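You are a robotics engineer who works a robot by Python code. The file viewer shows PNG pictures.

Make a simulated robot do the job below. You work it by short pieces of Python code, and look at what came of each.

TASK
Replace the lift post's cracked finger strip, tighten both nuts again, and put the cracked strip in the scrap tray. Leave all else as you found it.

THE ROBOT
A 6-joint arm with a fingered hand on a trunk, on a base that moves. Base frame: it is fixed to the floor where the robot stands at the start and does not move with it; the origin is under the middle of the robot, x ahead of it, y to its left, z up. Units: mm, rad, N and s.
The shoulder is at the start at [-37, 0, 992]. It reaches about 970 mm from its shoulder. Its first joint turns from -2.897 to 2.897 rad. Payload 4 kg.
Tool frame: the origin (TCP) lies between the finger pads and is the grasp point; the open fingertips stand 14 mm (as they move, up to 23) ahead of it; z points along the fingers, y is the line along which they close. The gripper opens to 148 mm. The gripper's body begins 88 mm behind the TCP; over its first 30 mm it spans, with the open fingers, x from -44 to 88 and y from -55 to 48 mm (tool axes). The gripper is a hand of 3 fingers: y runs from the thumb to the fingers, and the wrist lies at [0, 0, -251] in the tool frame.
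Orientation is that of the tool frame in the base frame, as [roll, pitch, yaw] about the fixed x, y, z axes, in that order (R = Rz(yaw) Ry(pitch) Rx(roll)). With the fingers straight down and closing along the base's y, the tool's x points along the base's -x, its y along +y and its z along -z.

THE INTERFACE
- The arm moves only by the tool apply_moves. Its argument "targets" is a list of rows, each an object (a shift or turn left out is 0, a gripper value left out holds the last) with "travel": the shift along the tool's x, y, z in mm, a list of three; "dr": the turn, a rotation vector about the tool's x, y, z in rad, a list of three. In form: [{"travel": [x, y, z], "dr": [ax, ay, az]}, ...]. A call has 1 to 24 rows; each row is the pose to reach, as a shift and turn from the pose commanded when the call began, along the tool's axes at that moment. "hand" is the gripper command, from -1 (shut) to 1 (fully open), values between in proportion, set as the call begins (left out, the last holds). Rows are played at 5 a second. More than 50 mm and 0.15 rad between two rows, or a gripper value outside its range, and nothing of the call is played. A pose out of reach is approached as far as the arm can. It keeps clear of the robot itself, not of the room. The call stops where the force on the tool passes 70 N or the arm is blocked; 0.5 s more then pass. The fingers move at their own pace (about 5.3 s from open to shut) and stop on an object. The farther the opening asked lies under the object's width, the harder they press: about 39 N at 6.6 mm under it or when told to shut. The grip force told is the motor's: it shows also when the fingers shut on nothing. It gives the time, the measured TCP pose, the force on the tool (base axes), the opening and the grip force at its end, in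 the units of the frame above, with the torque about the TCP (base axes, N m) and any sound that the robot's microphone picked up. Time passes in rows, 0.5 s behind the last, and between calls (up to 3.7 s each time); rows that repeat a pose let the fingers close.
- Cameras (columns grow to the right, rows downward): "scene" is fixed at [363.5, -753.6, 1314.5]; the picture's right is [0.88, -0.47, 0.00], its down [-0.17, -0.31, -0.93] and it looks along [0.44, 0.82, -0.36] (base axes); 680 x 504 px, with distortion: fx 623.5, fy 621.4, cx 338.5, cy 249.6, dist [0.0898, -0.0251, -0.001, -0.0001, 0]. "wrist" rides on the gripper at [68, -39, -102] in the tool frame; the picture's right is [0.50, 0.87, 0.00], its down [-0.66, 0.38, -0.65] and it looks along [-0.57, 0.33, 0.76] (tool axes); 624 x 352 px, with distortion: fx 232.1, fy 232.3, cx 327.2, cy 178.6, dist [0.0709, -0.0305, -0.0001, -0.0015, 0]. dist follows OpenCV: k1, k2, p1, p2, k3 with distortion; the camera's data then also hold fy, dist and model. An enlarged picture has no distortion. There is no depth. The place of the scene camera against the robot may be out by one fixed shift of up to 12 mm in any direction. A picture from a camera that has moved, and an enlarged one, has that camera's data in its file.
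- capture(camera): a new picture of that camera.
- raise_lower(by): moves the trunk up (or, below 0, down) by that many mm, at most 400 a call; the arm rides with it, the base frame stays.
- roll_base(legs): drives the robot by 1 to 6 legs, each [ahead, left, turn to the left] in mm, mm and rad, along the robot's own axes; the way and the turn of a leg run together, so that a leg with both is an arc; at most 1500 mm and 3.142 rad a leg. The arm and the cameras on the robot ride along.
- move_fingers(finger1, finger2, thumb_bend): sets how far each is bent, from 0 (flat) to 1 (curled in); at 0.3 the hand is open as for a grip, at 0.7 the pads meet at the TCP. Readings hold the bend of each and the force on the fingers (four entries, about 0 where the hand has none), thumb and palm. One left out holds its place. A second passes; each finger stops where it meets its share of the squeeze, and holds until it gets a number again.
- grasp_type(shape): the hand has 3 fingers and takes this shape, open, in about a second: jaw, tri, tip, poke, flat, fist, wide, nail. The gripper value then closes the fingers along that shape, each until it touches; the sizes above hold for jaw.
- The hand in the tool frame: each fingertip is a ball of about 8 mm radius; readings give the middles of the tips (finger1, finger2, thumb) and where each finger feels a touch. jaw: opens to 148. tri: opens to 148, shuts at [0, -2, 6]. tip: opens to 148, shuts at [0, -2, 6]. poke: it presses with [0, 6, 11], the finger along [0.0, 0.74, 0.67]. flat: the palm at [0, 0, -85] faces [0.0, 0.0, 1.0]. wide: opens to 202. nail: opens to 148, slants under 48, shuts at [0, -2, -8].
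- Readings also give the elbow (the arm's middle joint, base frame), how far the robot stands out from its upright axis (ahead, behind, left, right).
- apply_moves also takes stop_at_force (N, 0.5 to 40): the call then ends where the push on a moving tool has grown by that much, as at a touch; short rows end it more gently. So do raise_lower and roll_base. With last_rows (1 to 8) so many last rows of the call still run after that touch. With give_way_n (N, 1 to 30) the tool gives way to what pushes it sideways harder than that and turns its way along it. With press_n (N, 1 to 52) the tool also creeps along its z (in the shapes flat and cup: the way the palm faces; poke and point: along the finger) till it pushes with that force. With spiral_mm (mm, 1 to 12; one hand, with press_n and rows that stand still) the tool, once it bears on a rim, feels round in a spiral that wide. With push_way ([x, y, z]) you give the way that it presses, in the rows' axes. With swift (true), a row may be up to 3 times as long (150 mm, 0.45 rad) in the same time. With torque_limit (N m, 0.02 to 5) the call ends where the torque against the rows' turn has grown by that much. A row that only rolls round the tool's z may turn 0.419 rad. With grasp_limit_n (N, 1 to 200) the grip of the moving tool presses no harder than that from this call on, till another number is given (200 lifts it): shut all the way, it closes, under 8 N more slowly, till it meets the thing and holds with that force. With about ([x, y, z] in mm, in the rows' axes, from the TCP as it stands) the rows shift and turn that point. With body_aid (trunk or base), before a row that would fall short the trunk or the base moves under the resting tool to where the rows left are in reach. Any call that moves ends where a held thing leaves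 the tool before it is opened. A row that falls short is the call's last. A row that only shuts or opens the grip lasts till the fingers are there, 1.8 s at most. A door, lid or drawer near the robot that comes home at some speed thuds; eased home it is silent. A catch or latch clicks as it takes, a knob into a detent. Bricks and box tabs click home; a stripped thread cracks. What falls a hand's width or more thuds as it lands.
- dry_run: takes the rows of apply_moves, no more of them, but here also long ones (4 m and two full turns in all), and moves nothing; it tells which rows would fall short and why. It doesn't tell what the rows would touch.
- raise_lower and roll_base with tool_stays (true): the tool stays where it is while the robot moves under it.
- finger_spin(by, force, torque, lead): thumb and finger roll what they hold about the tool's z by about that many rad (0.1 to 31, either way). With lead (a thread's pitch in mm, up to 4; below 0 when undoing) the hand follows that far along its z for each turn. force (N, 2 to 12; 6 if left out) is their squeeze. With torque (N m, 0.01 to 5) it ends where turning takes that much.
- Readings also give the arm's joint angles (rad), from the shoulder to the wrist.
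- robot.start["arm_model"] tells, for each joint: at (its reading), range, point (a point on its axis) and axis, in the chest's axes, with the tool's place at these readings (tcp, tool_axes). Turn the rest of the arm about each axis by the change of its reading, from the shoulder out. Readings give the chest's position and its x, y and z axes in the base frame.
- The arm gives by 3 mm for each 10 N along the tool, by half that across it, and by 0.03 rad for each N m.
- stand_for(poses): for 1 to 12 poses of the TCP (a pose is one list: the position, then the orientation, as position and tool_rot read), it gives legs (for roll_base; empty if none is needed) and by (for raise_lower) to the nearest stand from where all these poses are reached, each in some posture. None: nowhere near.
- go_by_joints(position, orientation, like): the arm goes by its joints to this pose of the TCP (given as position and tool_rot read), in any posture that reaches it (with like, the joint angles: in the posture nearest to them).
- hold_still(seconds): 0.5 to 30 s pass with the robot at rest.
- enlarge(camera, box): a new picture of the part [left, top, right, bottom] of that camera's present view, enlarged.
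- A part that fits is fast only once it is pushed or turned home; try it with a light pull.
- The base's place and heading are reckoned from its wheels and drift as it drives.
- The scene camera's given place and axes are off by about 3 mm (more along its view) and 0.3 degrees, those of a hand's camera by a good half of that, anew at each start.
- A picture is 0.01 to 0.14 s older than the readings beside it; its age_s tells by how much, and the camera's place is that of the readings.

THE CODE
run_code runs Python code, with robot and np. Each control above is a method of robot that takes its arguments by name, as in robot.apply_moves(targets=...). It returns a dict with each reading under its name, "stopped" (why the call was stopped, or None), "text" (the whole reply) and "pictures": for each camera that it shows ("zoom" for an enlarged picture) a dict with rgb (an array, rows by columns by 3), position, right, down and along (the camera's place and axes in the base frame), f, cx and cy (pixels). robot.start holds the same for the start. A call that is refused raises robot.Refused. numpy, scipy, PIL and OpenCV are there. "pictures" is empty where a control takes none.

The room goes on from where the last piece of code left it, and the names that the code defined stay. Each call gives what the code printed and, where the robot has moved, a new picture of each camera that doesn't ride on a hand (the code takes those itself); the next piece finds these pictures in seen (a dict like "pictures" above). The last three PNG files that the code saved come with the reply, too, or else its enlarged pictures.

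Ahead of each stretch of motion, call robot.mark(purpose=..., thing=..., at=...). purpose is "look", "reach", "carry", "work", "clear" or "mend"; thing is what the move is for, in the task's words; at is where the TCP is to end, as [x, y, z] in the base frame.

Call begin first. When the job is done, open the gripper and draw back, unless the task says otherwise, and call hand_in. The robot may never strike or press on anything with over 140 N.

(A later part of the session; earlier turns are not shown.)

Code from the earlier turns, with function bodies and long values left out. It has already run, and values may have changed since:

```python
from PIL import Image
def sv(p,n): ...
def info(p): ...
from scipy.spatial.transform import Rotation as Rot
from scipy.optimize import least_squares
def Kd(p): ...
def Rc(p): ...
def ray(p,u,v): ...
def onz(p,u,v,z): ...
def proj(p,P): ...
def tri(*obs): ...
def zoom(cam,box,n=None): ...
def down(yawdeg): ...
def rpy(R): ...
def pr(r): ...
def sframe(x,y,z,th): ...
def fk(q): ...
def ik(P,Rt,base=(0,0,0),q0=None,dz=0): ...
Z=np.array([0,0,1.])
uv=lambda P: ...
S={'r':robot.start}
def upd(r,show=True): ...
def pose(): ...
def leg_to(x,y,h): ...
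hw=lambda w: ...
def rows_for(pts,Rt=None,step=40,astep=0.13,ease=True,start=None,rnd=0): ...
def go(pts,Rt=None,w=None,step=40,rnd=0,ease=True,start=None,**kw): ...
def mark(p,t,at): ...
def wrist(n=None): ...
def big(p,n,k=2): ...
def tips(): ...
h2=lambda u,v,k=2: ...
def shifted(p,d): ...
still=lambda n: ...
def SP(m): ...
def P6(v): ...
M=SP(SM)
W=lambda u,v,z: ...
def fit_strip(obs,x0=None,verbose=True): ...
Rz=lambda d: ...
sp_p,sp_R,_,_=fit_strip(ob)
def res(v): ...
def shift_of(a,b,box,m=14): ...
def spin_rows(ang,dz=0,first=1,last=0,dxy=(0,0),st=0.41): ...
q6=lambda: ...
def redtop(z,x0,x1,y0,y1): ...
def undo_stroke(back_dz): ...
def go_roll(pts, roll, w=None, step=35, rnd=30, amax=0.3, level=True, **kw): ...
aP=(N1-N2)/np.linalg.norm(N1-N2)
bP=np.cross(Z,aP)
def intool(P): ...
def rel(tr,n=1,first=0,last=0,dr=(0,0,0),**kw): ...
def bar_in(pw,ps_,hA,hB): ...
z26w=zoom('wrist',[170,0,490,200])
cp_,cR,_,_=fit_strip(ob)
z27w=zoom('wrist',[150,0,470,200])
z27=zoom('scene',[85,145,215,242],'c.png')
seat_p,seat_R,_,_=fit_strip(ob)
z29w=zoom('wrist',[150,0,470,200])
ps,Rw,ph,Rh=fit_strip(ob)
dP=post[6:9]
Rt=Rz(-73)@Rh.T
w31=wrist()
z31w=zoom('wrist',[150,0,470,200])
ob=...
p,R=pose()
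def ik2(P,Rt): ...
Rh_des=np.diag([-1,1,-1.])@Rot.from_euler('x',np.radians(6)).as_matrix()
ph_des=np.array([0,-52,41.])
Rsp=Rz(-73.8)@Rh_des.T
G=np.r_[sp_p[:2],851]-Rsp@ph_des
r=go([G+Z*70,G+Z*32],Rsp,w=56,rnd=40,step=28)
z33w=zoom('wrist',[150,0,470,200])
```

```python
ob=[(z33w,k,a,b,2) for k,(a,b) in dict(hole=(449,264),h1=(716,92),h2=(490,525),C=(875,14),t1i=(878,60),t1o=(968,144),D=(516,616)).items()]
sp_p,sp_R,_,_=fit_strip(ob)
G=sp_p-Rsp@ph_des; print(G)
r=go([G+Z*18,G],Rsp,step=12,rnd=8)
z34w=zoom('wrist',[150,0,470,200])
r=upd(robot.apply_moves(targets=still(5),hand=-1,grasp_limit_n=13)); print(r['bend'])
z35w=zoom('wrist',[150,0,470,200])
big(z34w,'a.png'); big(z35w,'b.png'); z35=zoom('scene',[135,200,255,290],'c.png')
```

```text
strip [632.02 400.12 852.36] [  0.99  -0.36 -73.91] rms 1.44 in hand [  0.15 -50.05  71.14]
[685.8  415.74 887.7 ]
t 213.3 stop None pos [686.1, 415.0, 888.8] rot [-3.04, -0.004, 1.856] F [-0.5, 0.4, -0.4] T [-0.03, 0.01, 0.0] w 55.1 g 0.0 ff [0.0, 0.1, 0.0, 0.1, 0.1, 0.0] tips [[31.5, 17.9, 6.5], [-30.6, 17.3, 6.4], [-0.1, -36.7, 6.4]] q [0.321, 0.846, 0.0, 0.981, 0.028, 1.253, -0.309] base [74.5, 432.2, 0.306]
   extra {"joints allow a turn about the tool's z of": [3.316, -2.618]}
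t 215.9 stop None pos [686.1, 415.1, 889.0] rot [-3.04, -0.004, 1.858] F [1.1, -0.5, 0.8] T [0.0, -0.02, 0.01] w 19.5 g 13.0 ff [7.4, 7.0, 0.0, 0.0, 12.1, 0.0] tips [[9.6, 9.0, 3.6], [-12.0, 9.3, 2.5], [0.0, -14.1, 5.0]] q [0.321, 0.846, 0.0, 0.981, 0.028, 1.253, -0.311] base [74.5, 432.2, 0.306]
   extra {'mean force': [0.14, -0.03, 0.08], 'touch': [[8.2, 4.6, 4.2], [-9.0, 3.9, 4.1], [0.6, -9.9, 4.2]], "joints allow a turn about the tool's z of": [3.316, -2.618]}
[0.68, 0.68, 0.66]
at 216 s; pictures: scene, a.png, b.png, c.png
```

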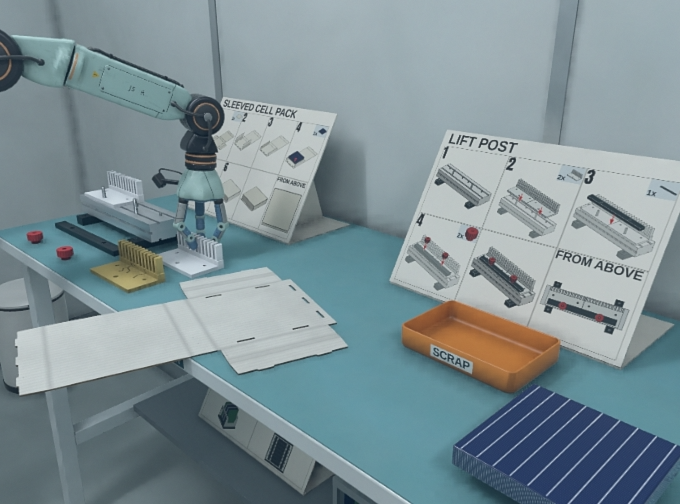

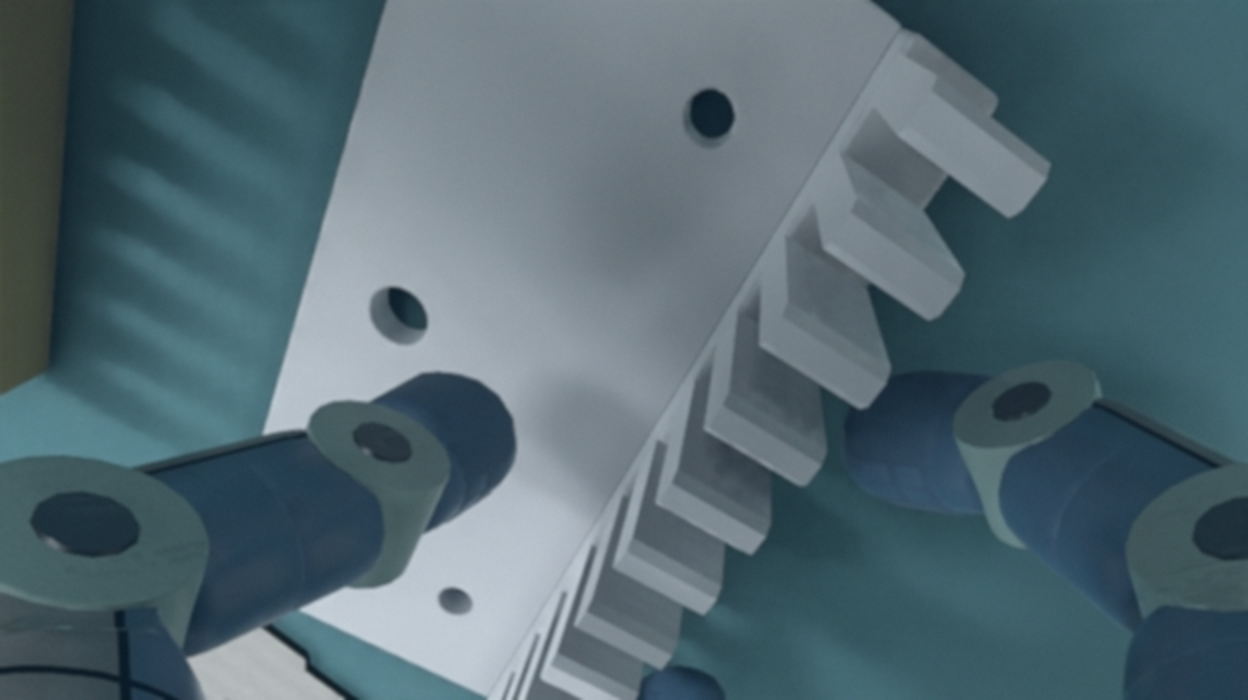

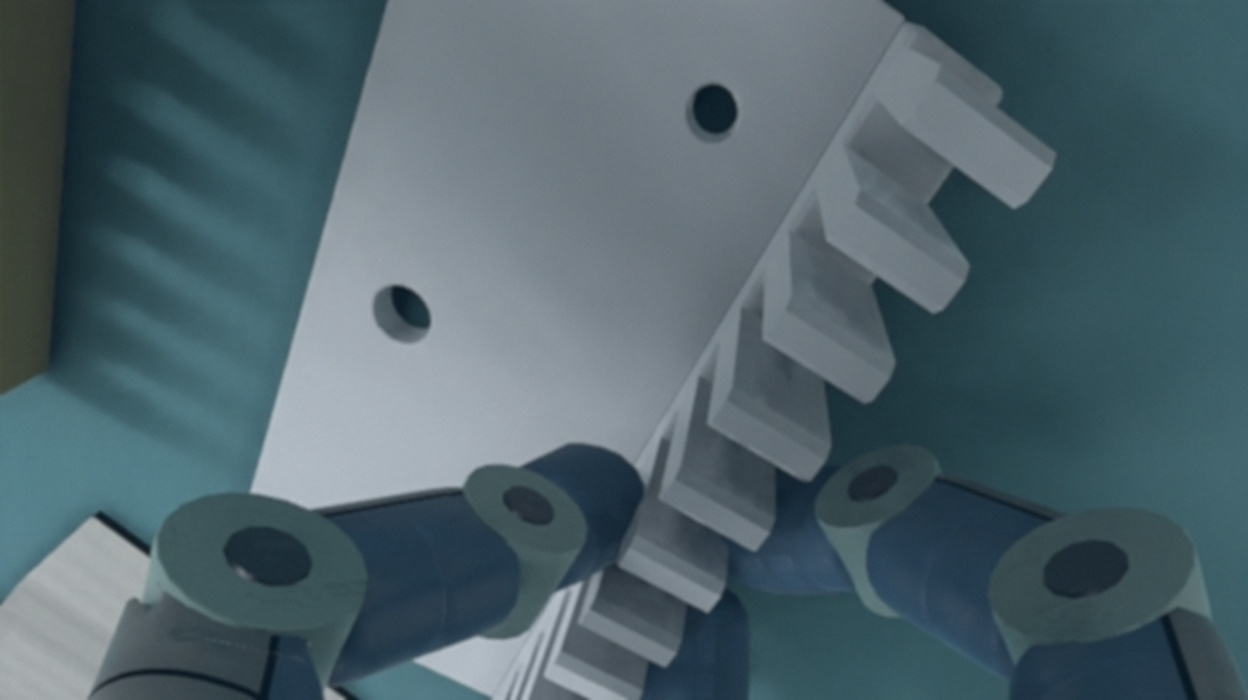

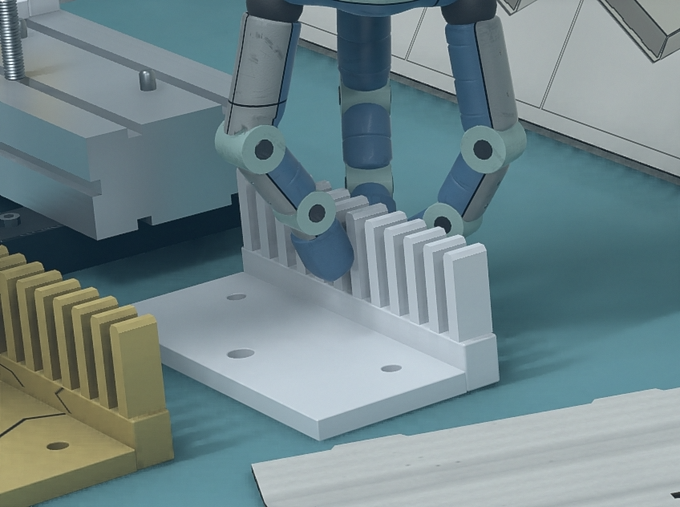

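```python
SEAT=np.array([601.7,599.0,910.9]); seat_yaw=-73.3
Rt=Rz(seat_yaw)@Rh_des.T; Pt=SEAT-Rt@np.array([0.8,-52,43.])
mark('carry','spare finger strip',Pt)
p,R=pose()
r=go([np.r_[p[:2],Pt[2]+62],Pt+Z*62+aP*40,Pt+Z*53+aP*3],Rt,step=22,rnd=35)
w36=wrist('a.png'); z36w=zoom('wrist',[150,0,470,200]); big(z36w,'b.png'); z36=zoom('scene',[90,155,200,237],'c.png')
```

```text
t 219.9 stop None pos [655.5, 612.1, 1001.4] rot [-3.04, -0.004, 1.856] F [-0.2, -0.4, -1.6] T [-0.01, -0.06, 0.03] w 19.1 g 13.1 ff [8.8, 8.2, 0.0, 0.1, 15.8, 0.0] tips [[11.1, 6.9, 2.5], [-11.8, 6.8, 3.0], [0.1, -16.5, 5.5]] q [0.012, 0.747, 0.0, 0.831, 0.005, 1.496, 0.007] base [74.5, 432.2, 0.306]
   extra {'touch': [[10.2, 2.7, 3.8], [-10.3, 1.9, 3.2], [0.4, -11.9, 4.8]], "joints allow a turn about the tool's z of": [2.967, -2.967]}
at 220 s; pictures: scene, a.png, b.png, c.png
```

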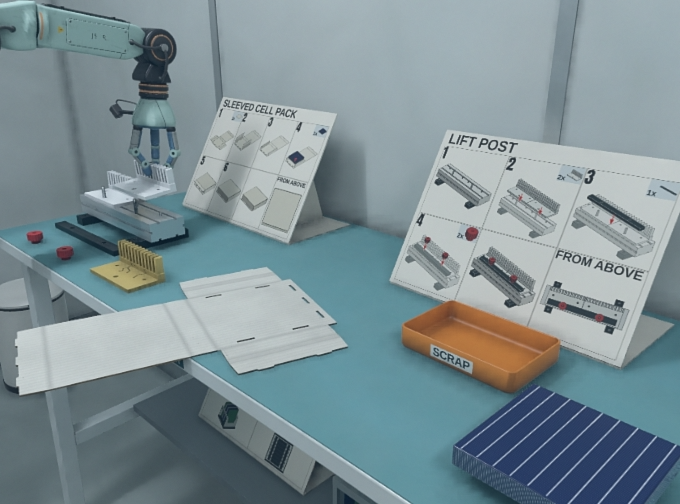

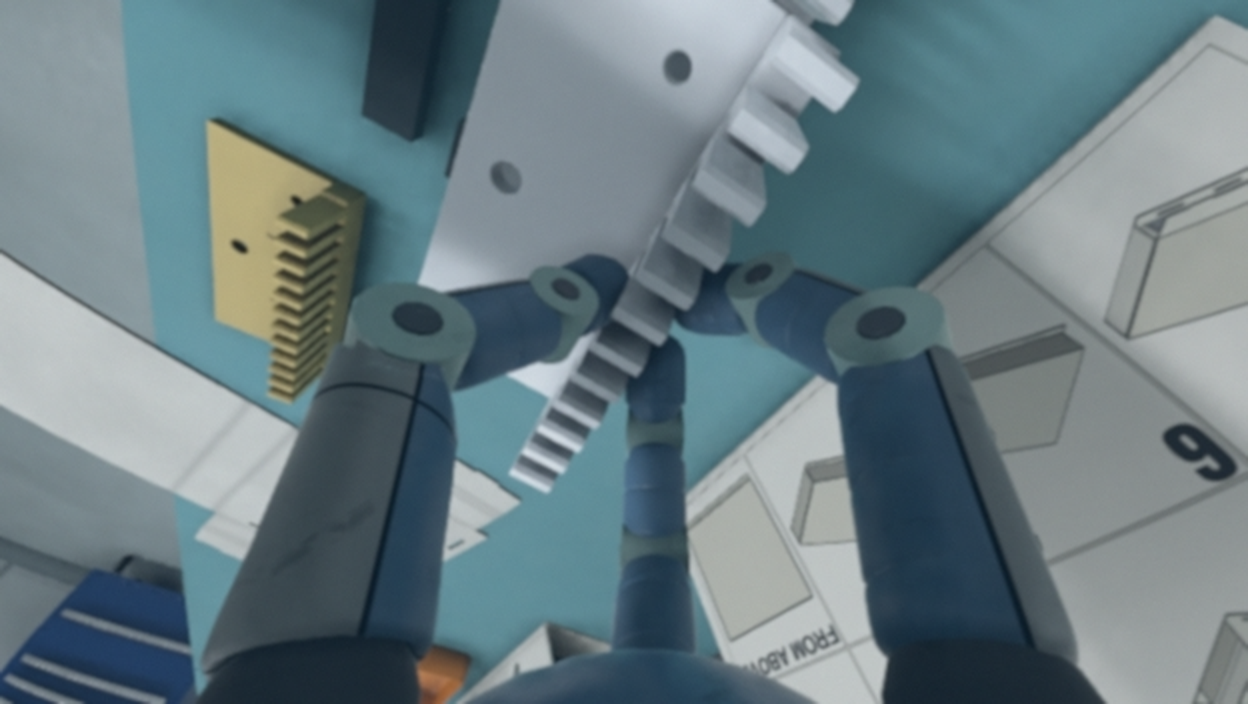

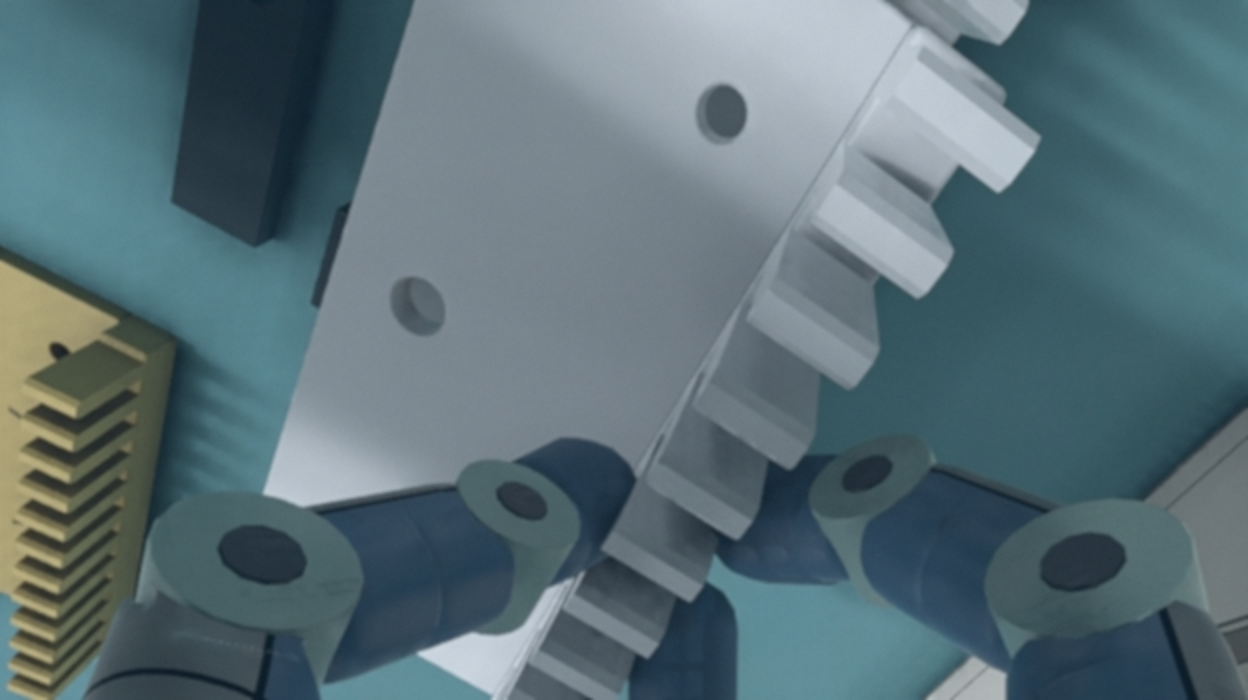

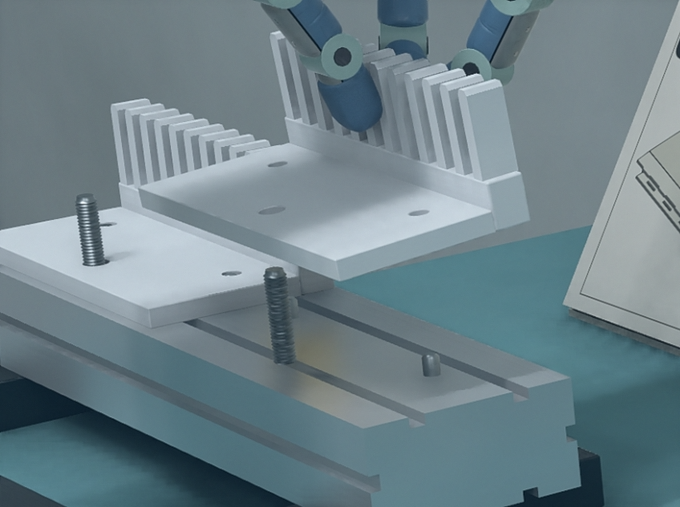

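```python
ob=[(z36w,k,a,b,2) for k,(a,b) in dict(hole=(418,306),h1=(722,114),C=(913,25),t1i=(905,78),t1o=(1024,169),D=(492,694)).items()]+[(w36,k,a,b,2) for k,(a,b) in dict(t12i=(510,472),t12o=(548,491)).items()]
ps,Rw,ph,Rh=fit_strip(ob)
zt=960.8
ref=onz(z27w,*h2(1162,122),zt); print('ref27',ref,ref-seat_p); ref26=onz(z26w,*h2(970,37),zt); print('ref26',ref26,ref26-cp_)
now=onz(z36w,*h2(1014,23),zt); print('now',now)
print('bar corner',onz(z27w,*h2(88,311),863.3),onz(z26w,*h2(91,254),863.3),onz(z29w,*h2(181,239),863.3),onz(z36w,*h2(255,246),863.3))
# scene-only relative pose
def scene_fit(pic,obs,x0,prior=None):
    def res(v):
        F=P6(v); R=[proj(shifted(pic,dP),F(M[k]))[0]-q for k,q in obs.items()]
        return np.concatenate(R+[0.5*(v[:3]-x0[:3])])
    o=least_squares(res,x0); print('scene',o.x[:3],np.degrees(o.x[3:]),o.fun.std().round(2)); return o.x
x=scene_fit(z36,dict(hole=(272,210),h1=(278,164),h2=(419,213),A=(139,187),B=(337,261),Bb=(339,282),D=(492,210),br=(529,220),Ab=(141,206)),np.r_[ps,Rot.from_matrix(Rw).as_euler('xyz')])
x=scene_fit(z27,dict(h2=(391,350),A=(154,313),B=(321,384),Bb=(322,401),D=(452,352),br=(483,362),Ab=(155,329)),np.r_[seat_p,0,0,np.radians(-73.4)])
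o_,r_=ray(shifted(z36,dP),274,269); print('stud tip on ray',o_+r_*((SEAT-o_)@r_*0+ (599-o_[1])/r_[1]))
o_,r_=ray(shifted(z36,dP),285,361); print('stud foot on ray',o_+r_*((599-o_[1])/r_[1]))
```

```text
strip [602.83 599.98 959.3 ] [  5.33  -0.31 -74.12] rms 0.44 in hand [  3.02 -49.41  47.37]
ref27 [635.87 689.94 960.8 ] [34.77 90.83 50.  ]
ref26 [637.01 690.95 960.8 ] [34.74 91.26 48.83]
now [636.12 691.05 960.8 ]
bar corner [555.4  525.17 863.3 ] [556.31 525.14 863.3 ] [556.3  522.43 863.3 ] [555.63 525.57 863.3 ]
scene [604.9  599.67 957.58] [  5.51  -0.57 -73.21] 0.76
scene [603.15 598.99 910.79] [ -0.06  -0.25 -73.05] 0.43
stud tip on ray [602.56 599.   944.2 ]
stud foot on ray [602.56 599.   910.49]
at 220 s; pictures: none, as the robot has not moved
```

```python
def strip_to(ps,Rw,dpos,Rnew,**kw):
    p,R=pose(); dR=Rnew@Rw.T; Rt=dR@R; Pt=ps+dpos+dR@(p-ps)
    return Pt,Rt
Pt,Rt=strip_to(ps,Rw,np.array([-1.8,-0.6,-9.5]),Rz(-73.7)); print(Pt,ik2(Pt,Rt))
r=go([Pt],Rt,step=5)
w37=wrist('a.png'); z37w=zoom('wrist',[150,0,470,200]); big(z37w,'b.png'); z37=zoom('scene',[90,155,200,237],'c.png')
```

```text
[657.2  612.69 986.69] (array([0.01, 0.88, 0.63, 0.01, 1.66, 0.  ]), 0.0)
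t 221.3 stop None pos [657.9, 612.6, 986.2] rot [-2.947, -0.005, 1.862] F [-0.1, 0.1, -2.1] T [0.03, -0.07, 0.0] w 19.1 g 13.0 ff [8.7, 8.3, 0.1, 0.0, 15.8, 0.0] tips [[11.3, 7.9, 4.1], [-12.0, 7.3, 3.8], [0.1, -16.5, 5.5]] q [0.014, 0.883, 0.0, 0.616, 0.007, 1.669, 0.0] base [74.5, 432.2, 0.306]
   extra {'touch': [[11.4, 3.4, 4.0], [-9.8, 3.4, 4.0], [0.1, -10.9, 4.9]], "joints allow a turn about the tool's z of": [2.967, -2.967]}
at 221 s; pictures: scene, a.png, b.png, c.png
```

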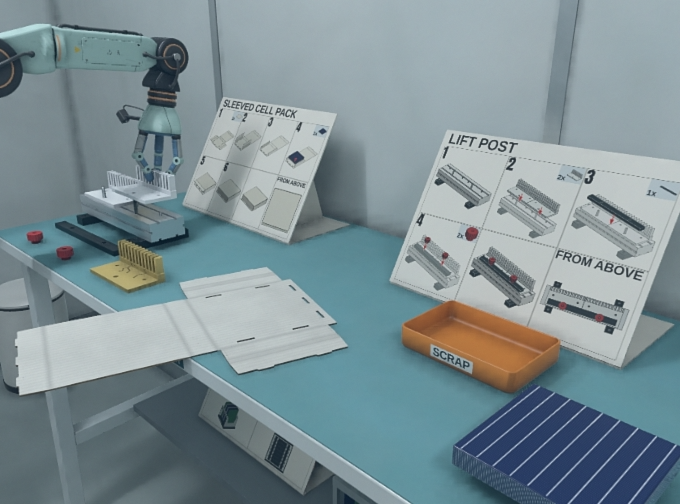

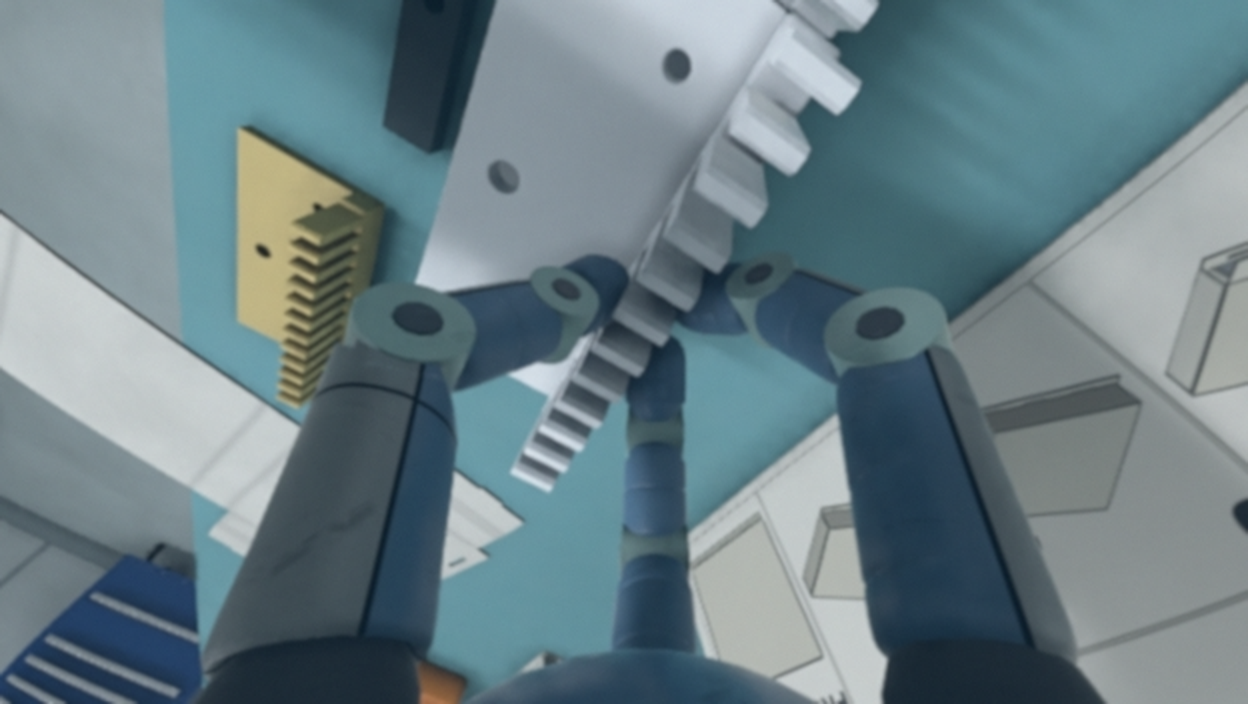

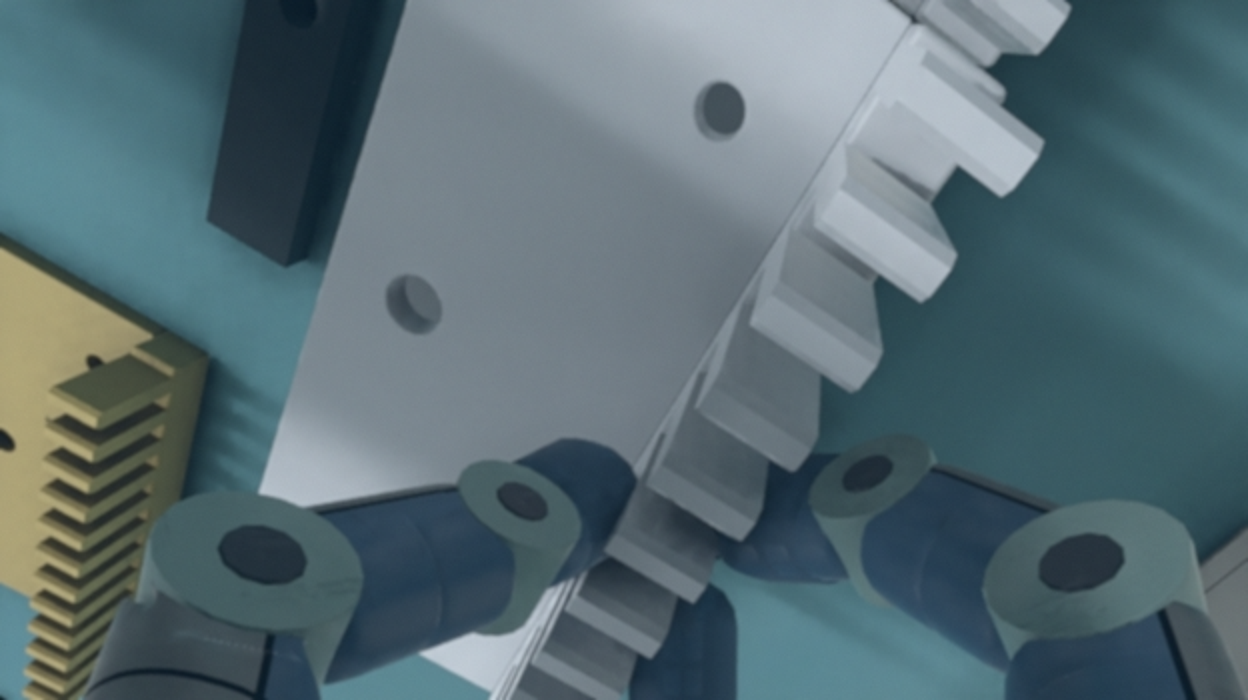

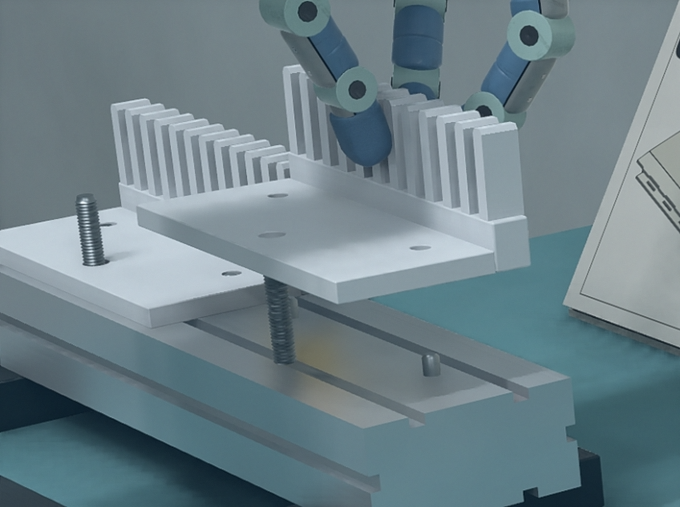

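```python
ob=[(z37w,k,a,b,2) for k,(a,b) in dict(hole=(414,304),h1=(720,111),C=(912,20),t1i=(908,80),t1o=(1028,173),D=(490,694)).items()]+[(w37,k,a,b,2) for k,(a,b) in dict(t12i=(511,471),t12o=(550,490)).items()]
ps,Rw,ph,Rh=fit_strip(ob)
now=onz(z37w,*h2(1056,32),zt); print('seat now',now-[34.75,91,0],'offset',ps-(now-[34.75,91,0]))
print('bar corner',onz(z37w,*h2(286,266),863.3))
x=scene_fit(z37,dict(hole=(272,235),h1=(278,195),h2=(420,248),A=(136,205),B=(336,282),Bb=(338,303),D=(494,252),br=(530,265),Ab=(138,225)),np.r_[ps,Rot.from_matrix(Rw).as_euler('xyz')])
```

```text
strip [601.01 598.14 951.74] [ -1.09   0.21 -73.74] rms 0.62 in hand [  2.31 -50.87  45.16]
seat now [602.4  599.78 960.8 ] offset [-1.39 -1.63 -9.06]
bar corner [556.2  524.88 863.3 ]
scene [602.73 597.87 949.36] [ -1.4   -0.24 -72.93] 0.47
at 221 s; pictures: none, as the robot has not moved
```

```python
Pt,Rt=strip_to(ps,Rw,np.array([0.3,0.9,-2]),Rz(-73.74))
p,R=pose(); rv=list(map(float,Rot.from_matrix(R.T@Rt).as_rotvec()))
rows=[{'travel':list(map(float,R.T@(Pt-p-Z*3*i))),'dr':rv} for i in range(0,10)]
r=upd(robot.apply_moves(targets=rows,stop_at_force=2.5))
w38=wrist('a.png'); z38w=zoom('wrist',[150,0,470,200]); big(z38w,'b.png'); z38=zoom('scene',[90,155,200,237],'c.png')
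```

```text
t 223.8 stop None pos [657.8, 614.7, 957.7] rot [-2.967, 0.002, 1.863] F [-0.2, -0.4, -1.9] T [0.02, -0.02, -0.03] w 19.1 g 13.4 ff [8.7, 8.3, 0.0, 0.0, 16.0, 0.0] tips [[11.3, 7.9, 4.1], [-12.0, 7.3, 3.8], [0.1, -16.5, 5.5]] q [0.009, 0.862, 0.0, 0.735, 0.0, 1.552, 0.005] base [74.5, 432.2, 0.306]
   extra {'touch': [[10.9, 2.5, 4.3], [-10.2, 4.0, 3.7], [0.4, -11.5, 4.3]], "joints allow a turn about the tool's z of": [2.967, -2.967]}
at 224 s; pictures: scene, a.png, b.png, c.png
```

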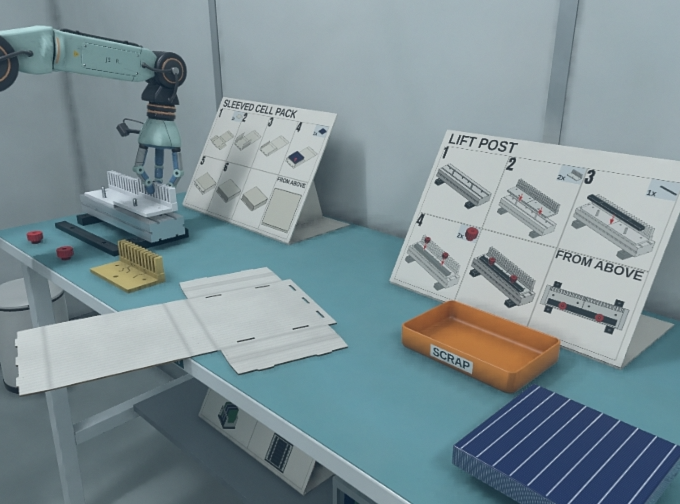

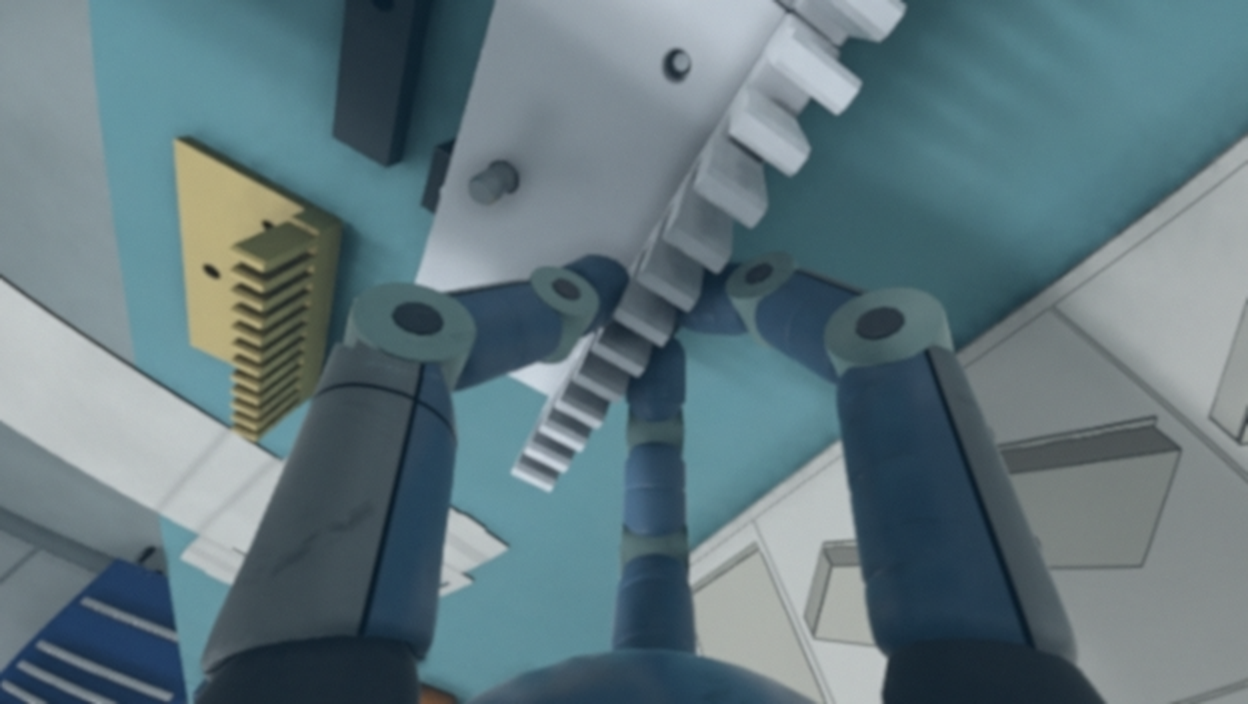

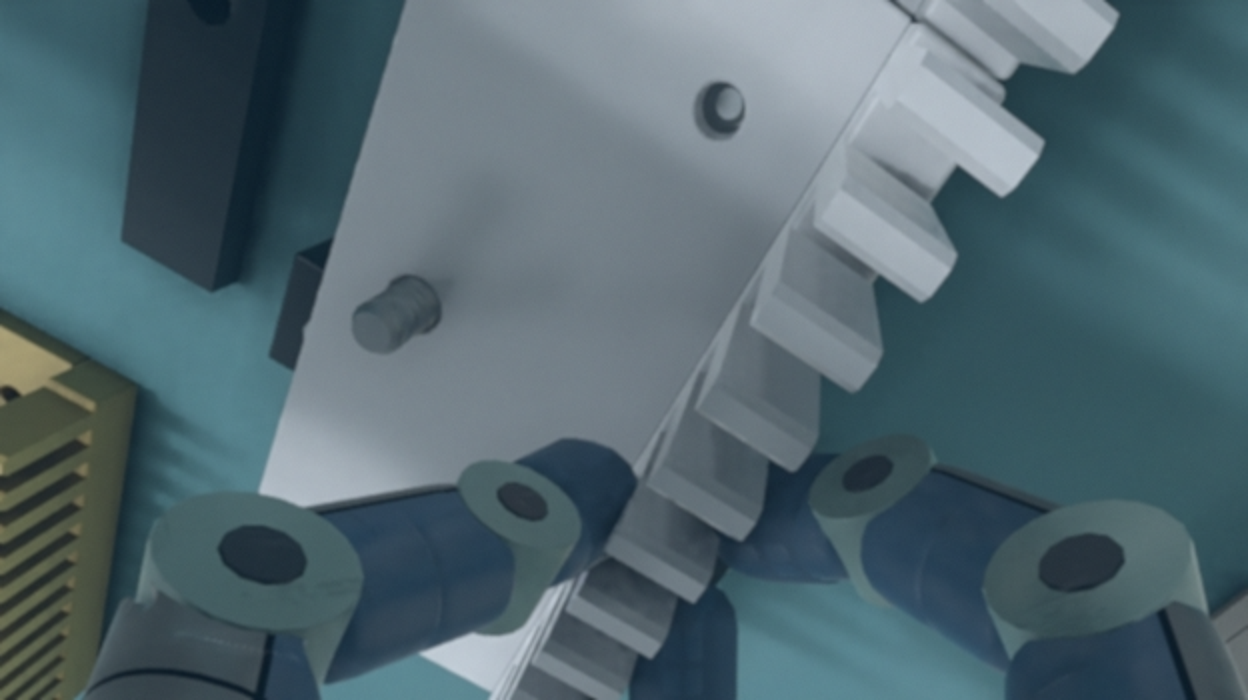

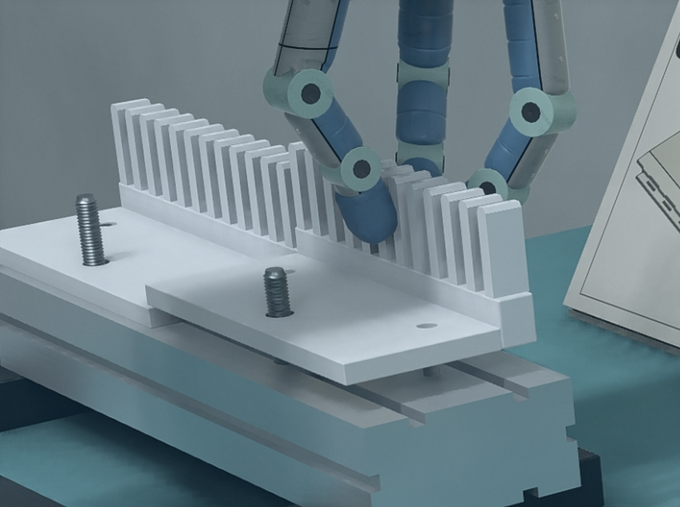

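```python
p,R=pose()
r=go([p-Z*14-bP*0.2],step=1.6,ease=False,stop_at_force=5)
w39=wrist('a.png'); z39w=zoom('wrist',[150,0,470,200]); big(z39w,'b.png'); z39=zoom('scene',[90,155,200,237],'c.png')
```

```text
t 226.2 stop stopped in row 9: the force on the tool changed by as much as was asked; the commanded pose now lies on the row's line, as far along as the tool got pos [656.4, 613.2, 948.2] rot [-2.967, 0.002, 1.863] F [0.3, 0.9, -0.8] T [0.02, 0.01, 0.0] w 19.2 g 12.5 ff [9.2, 8.8, 0.0, 0.0, 17.2, 0.0] tips [[11.3, 7.9, 4.1], [-12.0, 7.3, 3.8], [0.1, -16.5, 5.5]] q [0.009, 0.866, 0.0, 0.757, 0.002, 1.525, 0.005] base [74.5, 432.2, 0.306]
   extra {'touch': [[10.9, 3.0, 3.7], [-9.5, 2.8, 4.4], [-0.7, -11.2, 5.4]], "joints allow a turn about the tool's z of": [2.967, -2.967], 'stopped in row 9': "the force on the tool changed by as much as was asked; the commanded pose now lies on the row's line, as far along as the tool got"}
at 226 s; pictures: scene, a.png, b.png, c.png
```

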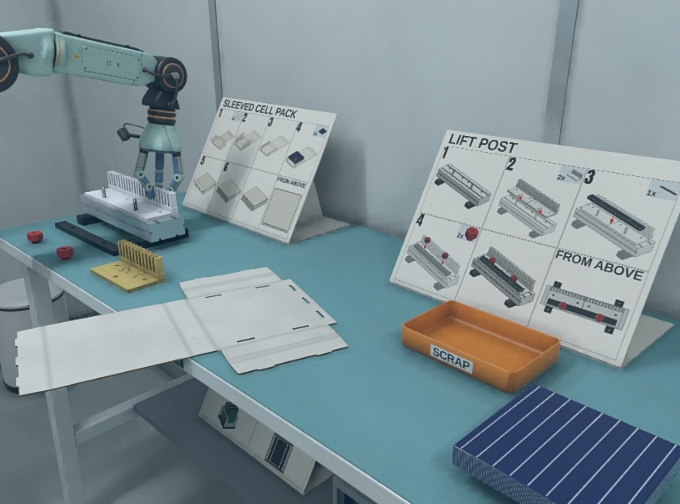

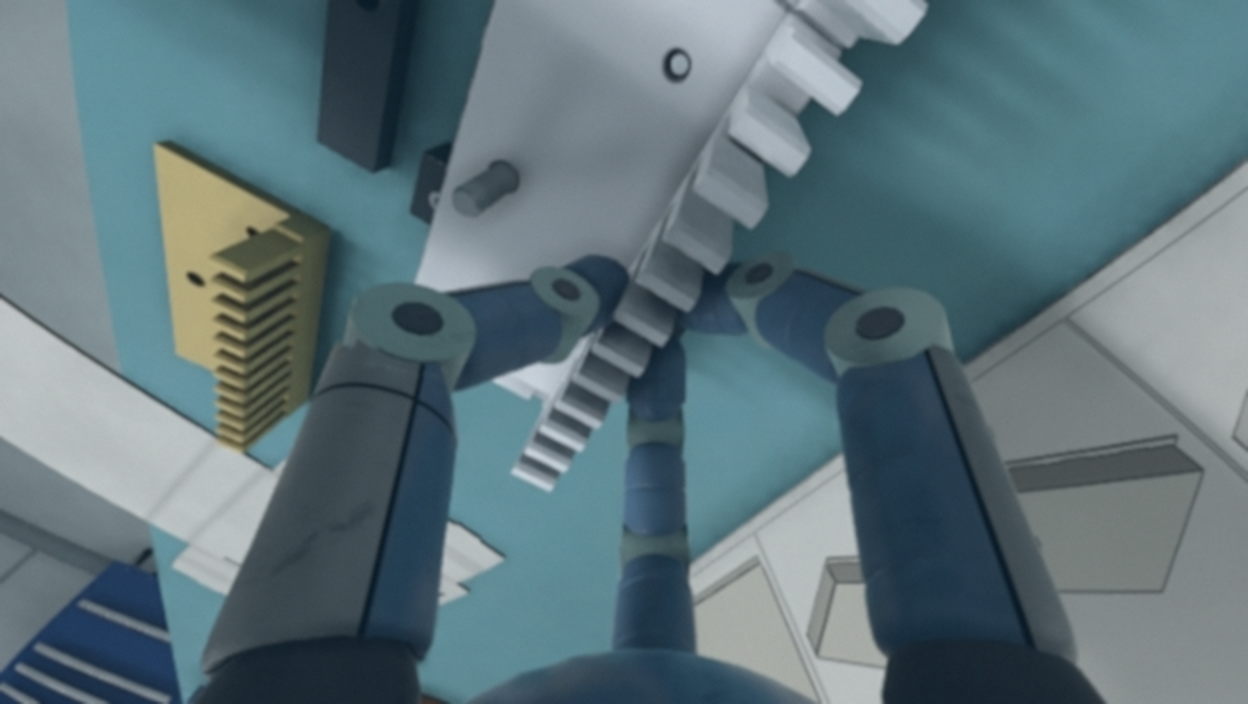

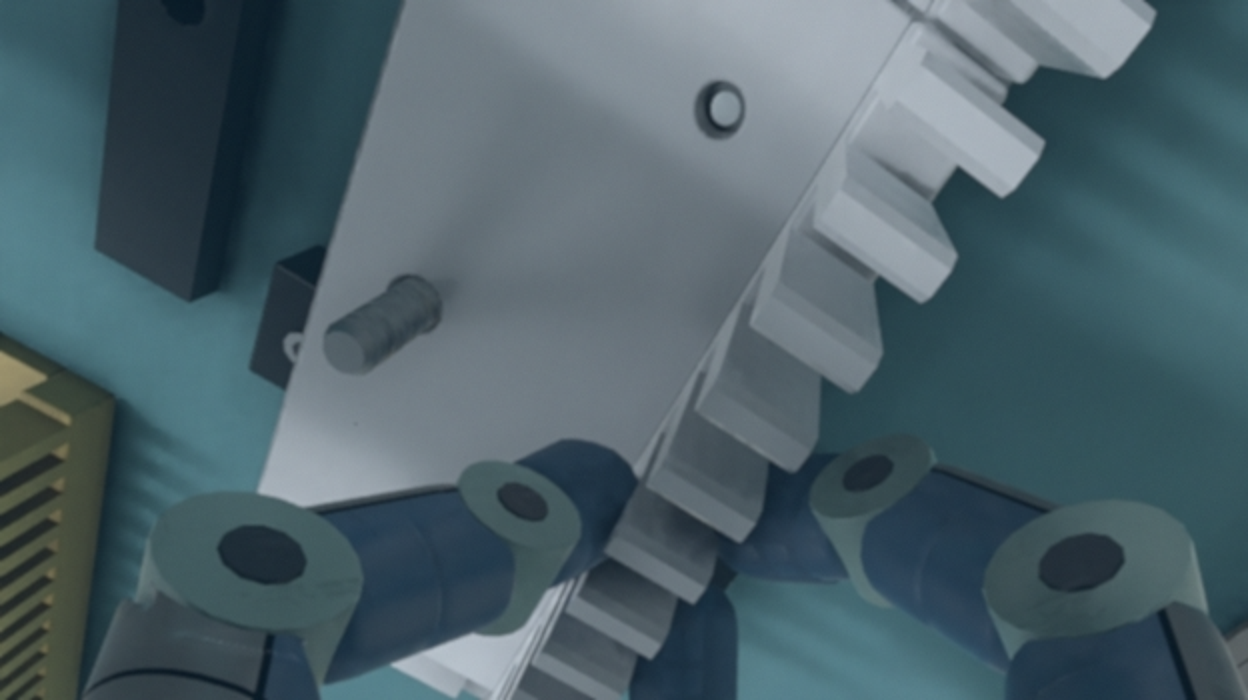

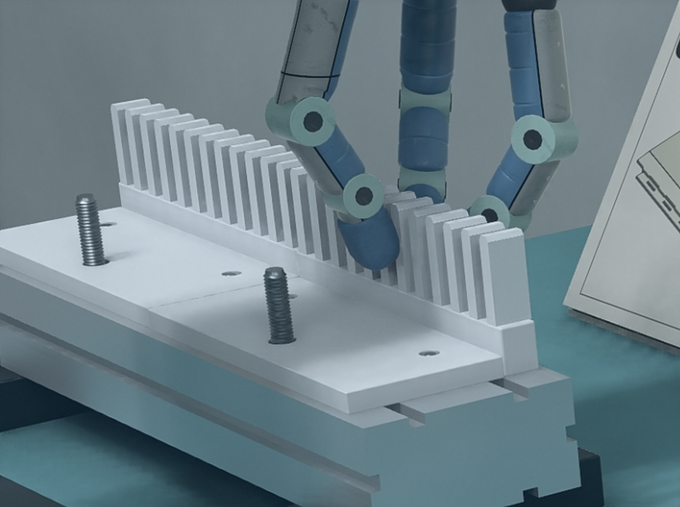

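```python
p,R=pose()
mark('clear','spare finger strip',p+Z*45)
r=upd(robot.apply_moves(targets=still(1),hand=hw(50)))
z40w=zoom('wrist',[150,0,470,200])
def tilted(yaw,t): return Rz(yaw-90)@(np.diag([-1,1,-1.])@Rot.from_euler('x',np.radians(t)).as_matrix()).T
Rb=tilted(18.2,3)
G=W(674,464,0)
mark('reach','clamp bar',G+Z*866)
r=go([p+Z*52,G+Z*990,G+Z*895],Rb,rnd=35,step=28)
w41=wrist('a.png'); z41w=zoom('wrist',[170,0,490,260]); Image.fromarray(z41w['rgb']).resize((1248,700),Image.BICUBIC).point(lambda v:min(255,int(v*1.5))).save('b.png'); z41=zoom('scene',[45,150,205,270],'c.png')
```

```text
t 227.4 stop None pos [656.3, 613.1, 948.4] rot [-2.965, 0.002, 1.863] F [0.7, 0.0, 0.5] T [0.02, -0.01, -0.03] w 50.7 g 0.0 ff [0.0, 0.0, 0.1, 0.0, 0.0, 0.0] tips [[29.1, 16.5, 6.3], [-28.7, 16.9, 6.4], [-0.2, -33.4, 6.1]] q [0.009, 0.866, 0.0, 0.754, 0.0, 1.527, 0.005] base [74.5, 432.2, 0.306]
   extra {'mean force': [0.22, 0.27, -0.2], "joints allow a turn about the tool's z of": [2.967, -2.967]}
t 230.5 stop None pos [508.1, 643.6, 894.1] rot [-3.089, 0.002, 1.886] F [-1.1, -0.3, 0.0] T [-0.02, -0.03, -0.01] w 50.4 g 0.1 ff [0.0, 0.0, 0.0, 0.0, 0.0, 0.0] tips [[29.1, 16.5, 6.3], [-29.3, 15.4, 6.2], [-0.2, -33.4, 6.1]] q [-0.134, 0.459, 0.0, 1.705, -0.021, 0.864, 0.138] base [74.5, 432.2, 0.306]
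   extra {"joints allow a turn about the tool's z of": [2.793, -3.142]}
at 230 s; pictures: scene, a.png, b.png, c.png
```

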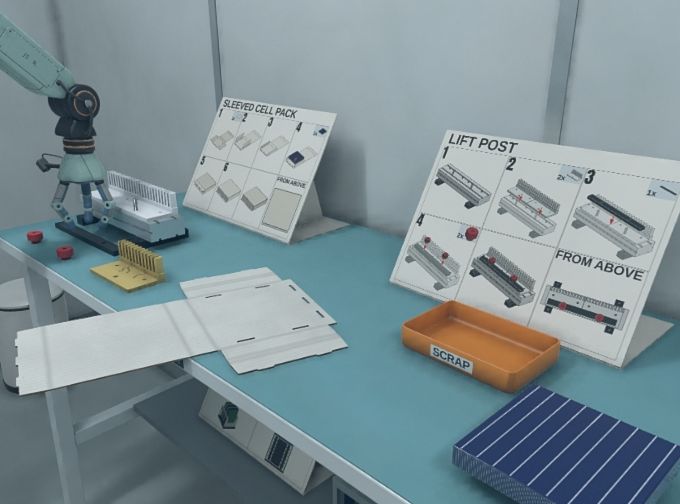

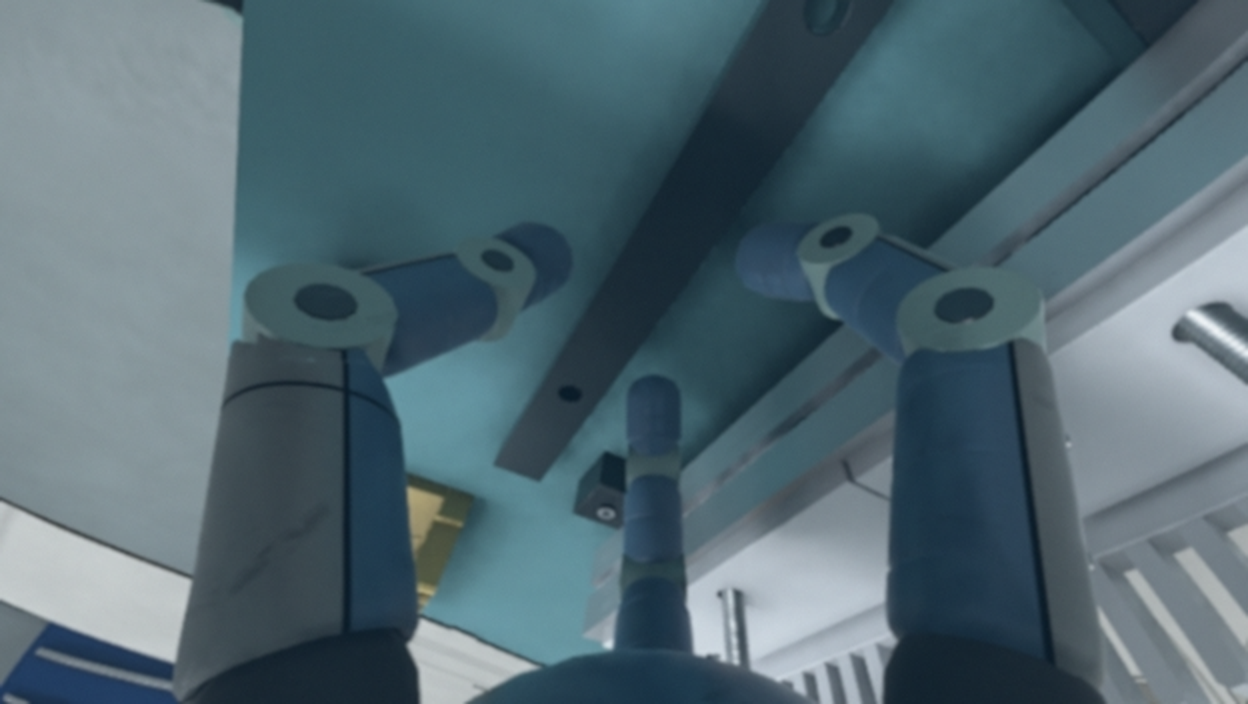

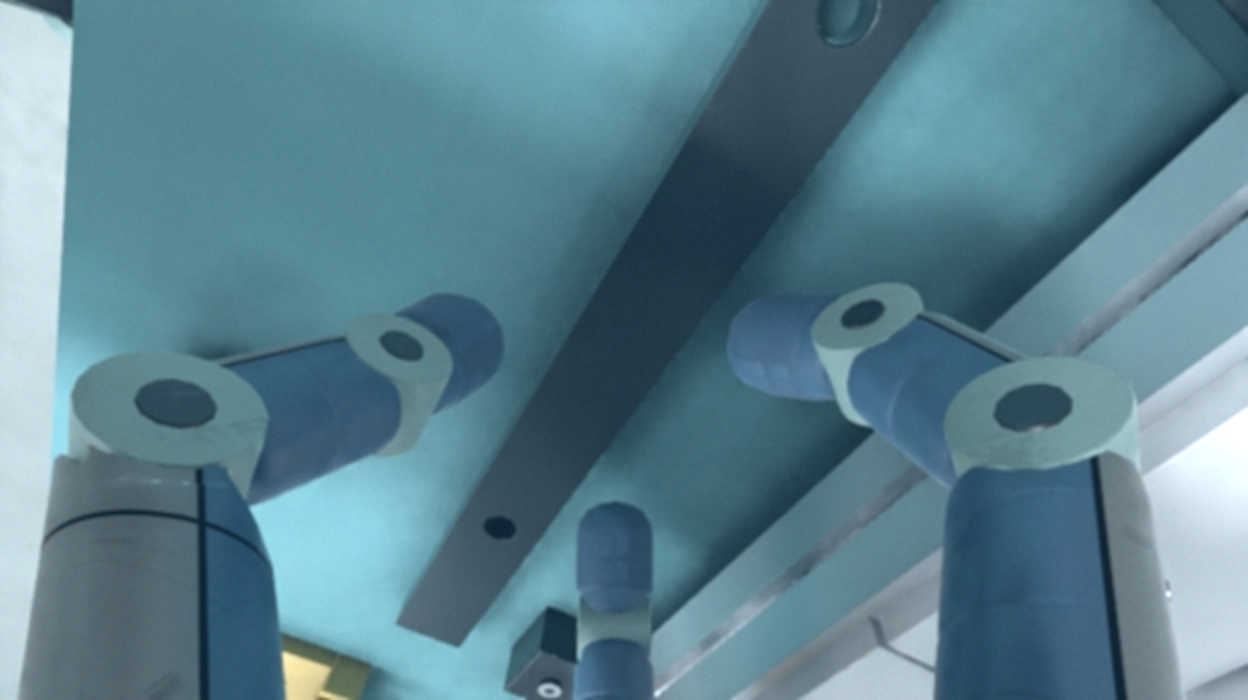

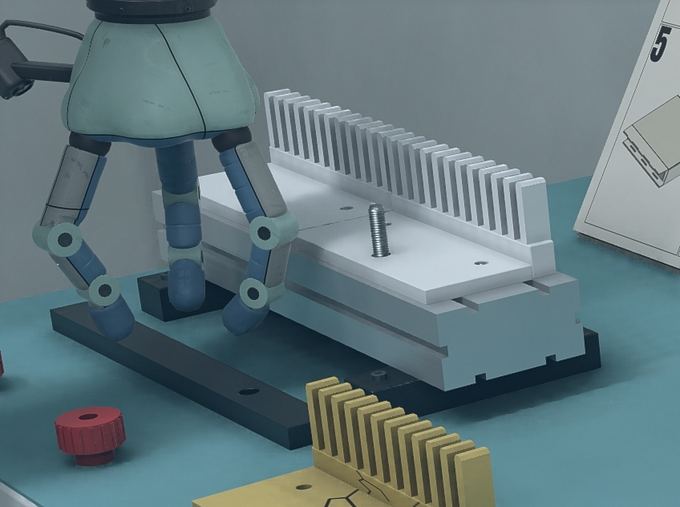

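```python
A=onz(z41w,*h2(848,14),863.3); Bq=onz(z41w,*h2(499,527),863.3); print(A,Bq,np.linalg.norm(A-Bq))
Cb=(A+Bq)/2; ab=(Bq-A)/np.linalg.norm(Bq-A); bb=np.cross(Z,ab); yb=np.degrees(np.arctan2(bb[1],bb[0])); print(Cb,uv(Cb),yb)
print('end',[(onz(z41w,*h2(*q),863.3)-Cb)@np.array([ab,bb]).T for q in [(397,624),(460,647)]])
Rb=tilted(yb,3); G=np.r_[Cb[:2],0]+bb*3
p,R=pose(); rv=list(map(float,Rot.from_matrix(R.T@Rb).as_rotvec()))
rows=[{'travel':list(map(float,R.T@(G+Z*z-p))),'dr':rv} for z in (891,888,885,882,879,876,873,870,868,866.5,865,864)]
r=upd(robot.apply_moves(targets=rows,hand=hw(66)))
z42w=zoom('wrist',[170,0,490,260]); 
def bright(p,n,g=1.6): Image.fromarray(p['rgb']).resize((p['rgb'].shape[1]*2,p['rgb'].shape[0]*2),Image.BICUBIC).point(lambda v:min(255,int(v*g))).save(n)
bright(z42w,'a.png'); z42=zoom('scene',[45,185,145,260]); bright(z42,'b.png')
```

```text
[481.86 715.77 863.3 ] [523.85 579.6  863.3 ] 142.49690557593496
[502.85 647.69 863.3 ] [672.71 468.85 863.3 ] 17.135017489812963
end [array([132.91, -10.42]), array([132.7 ,  12.72])]
t 233.0 stop None pos [505.6, 650.0, 865.1] rot [-3.092, -0.003, 1.87] F [-0.2, -0.5, 7.3] T [0.12, -0.08, 0.02] w 65.8 g 0.1 ff [4.9, 1.9, 0.1, 0.1, 0.0, 0.1] tips [[34.9, 20.5, 6.0], [-36.2, 20.5, 5.6], [0.7, -41.4, 5.9]] q [-0.145, 0.508, 0.0, 1.717, -0.021, 0.799, 0.164] base [74.5, 432.2, 0.306]
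   extra {'touch': [[32.9, 24.0, 14.9], [-32.2, 24.0, 14.8], None], "joints allow a turn about the tool's z of": [2.793, -3.142]}
at 233 s; pictures: scene, a.png, b.png
```

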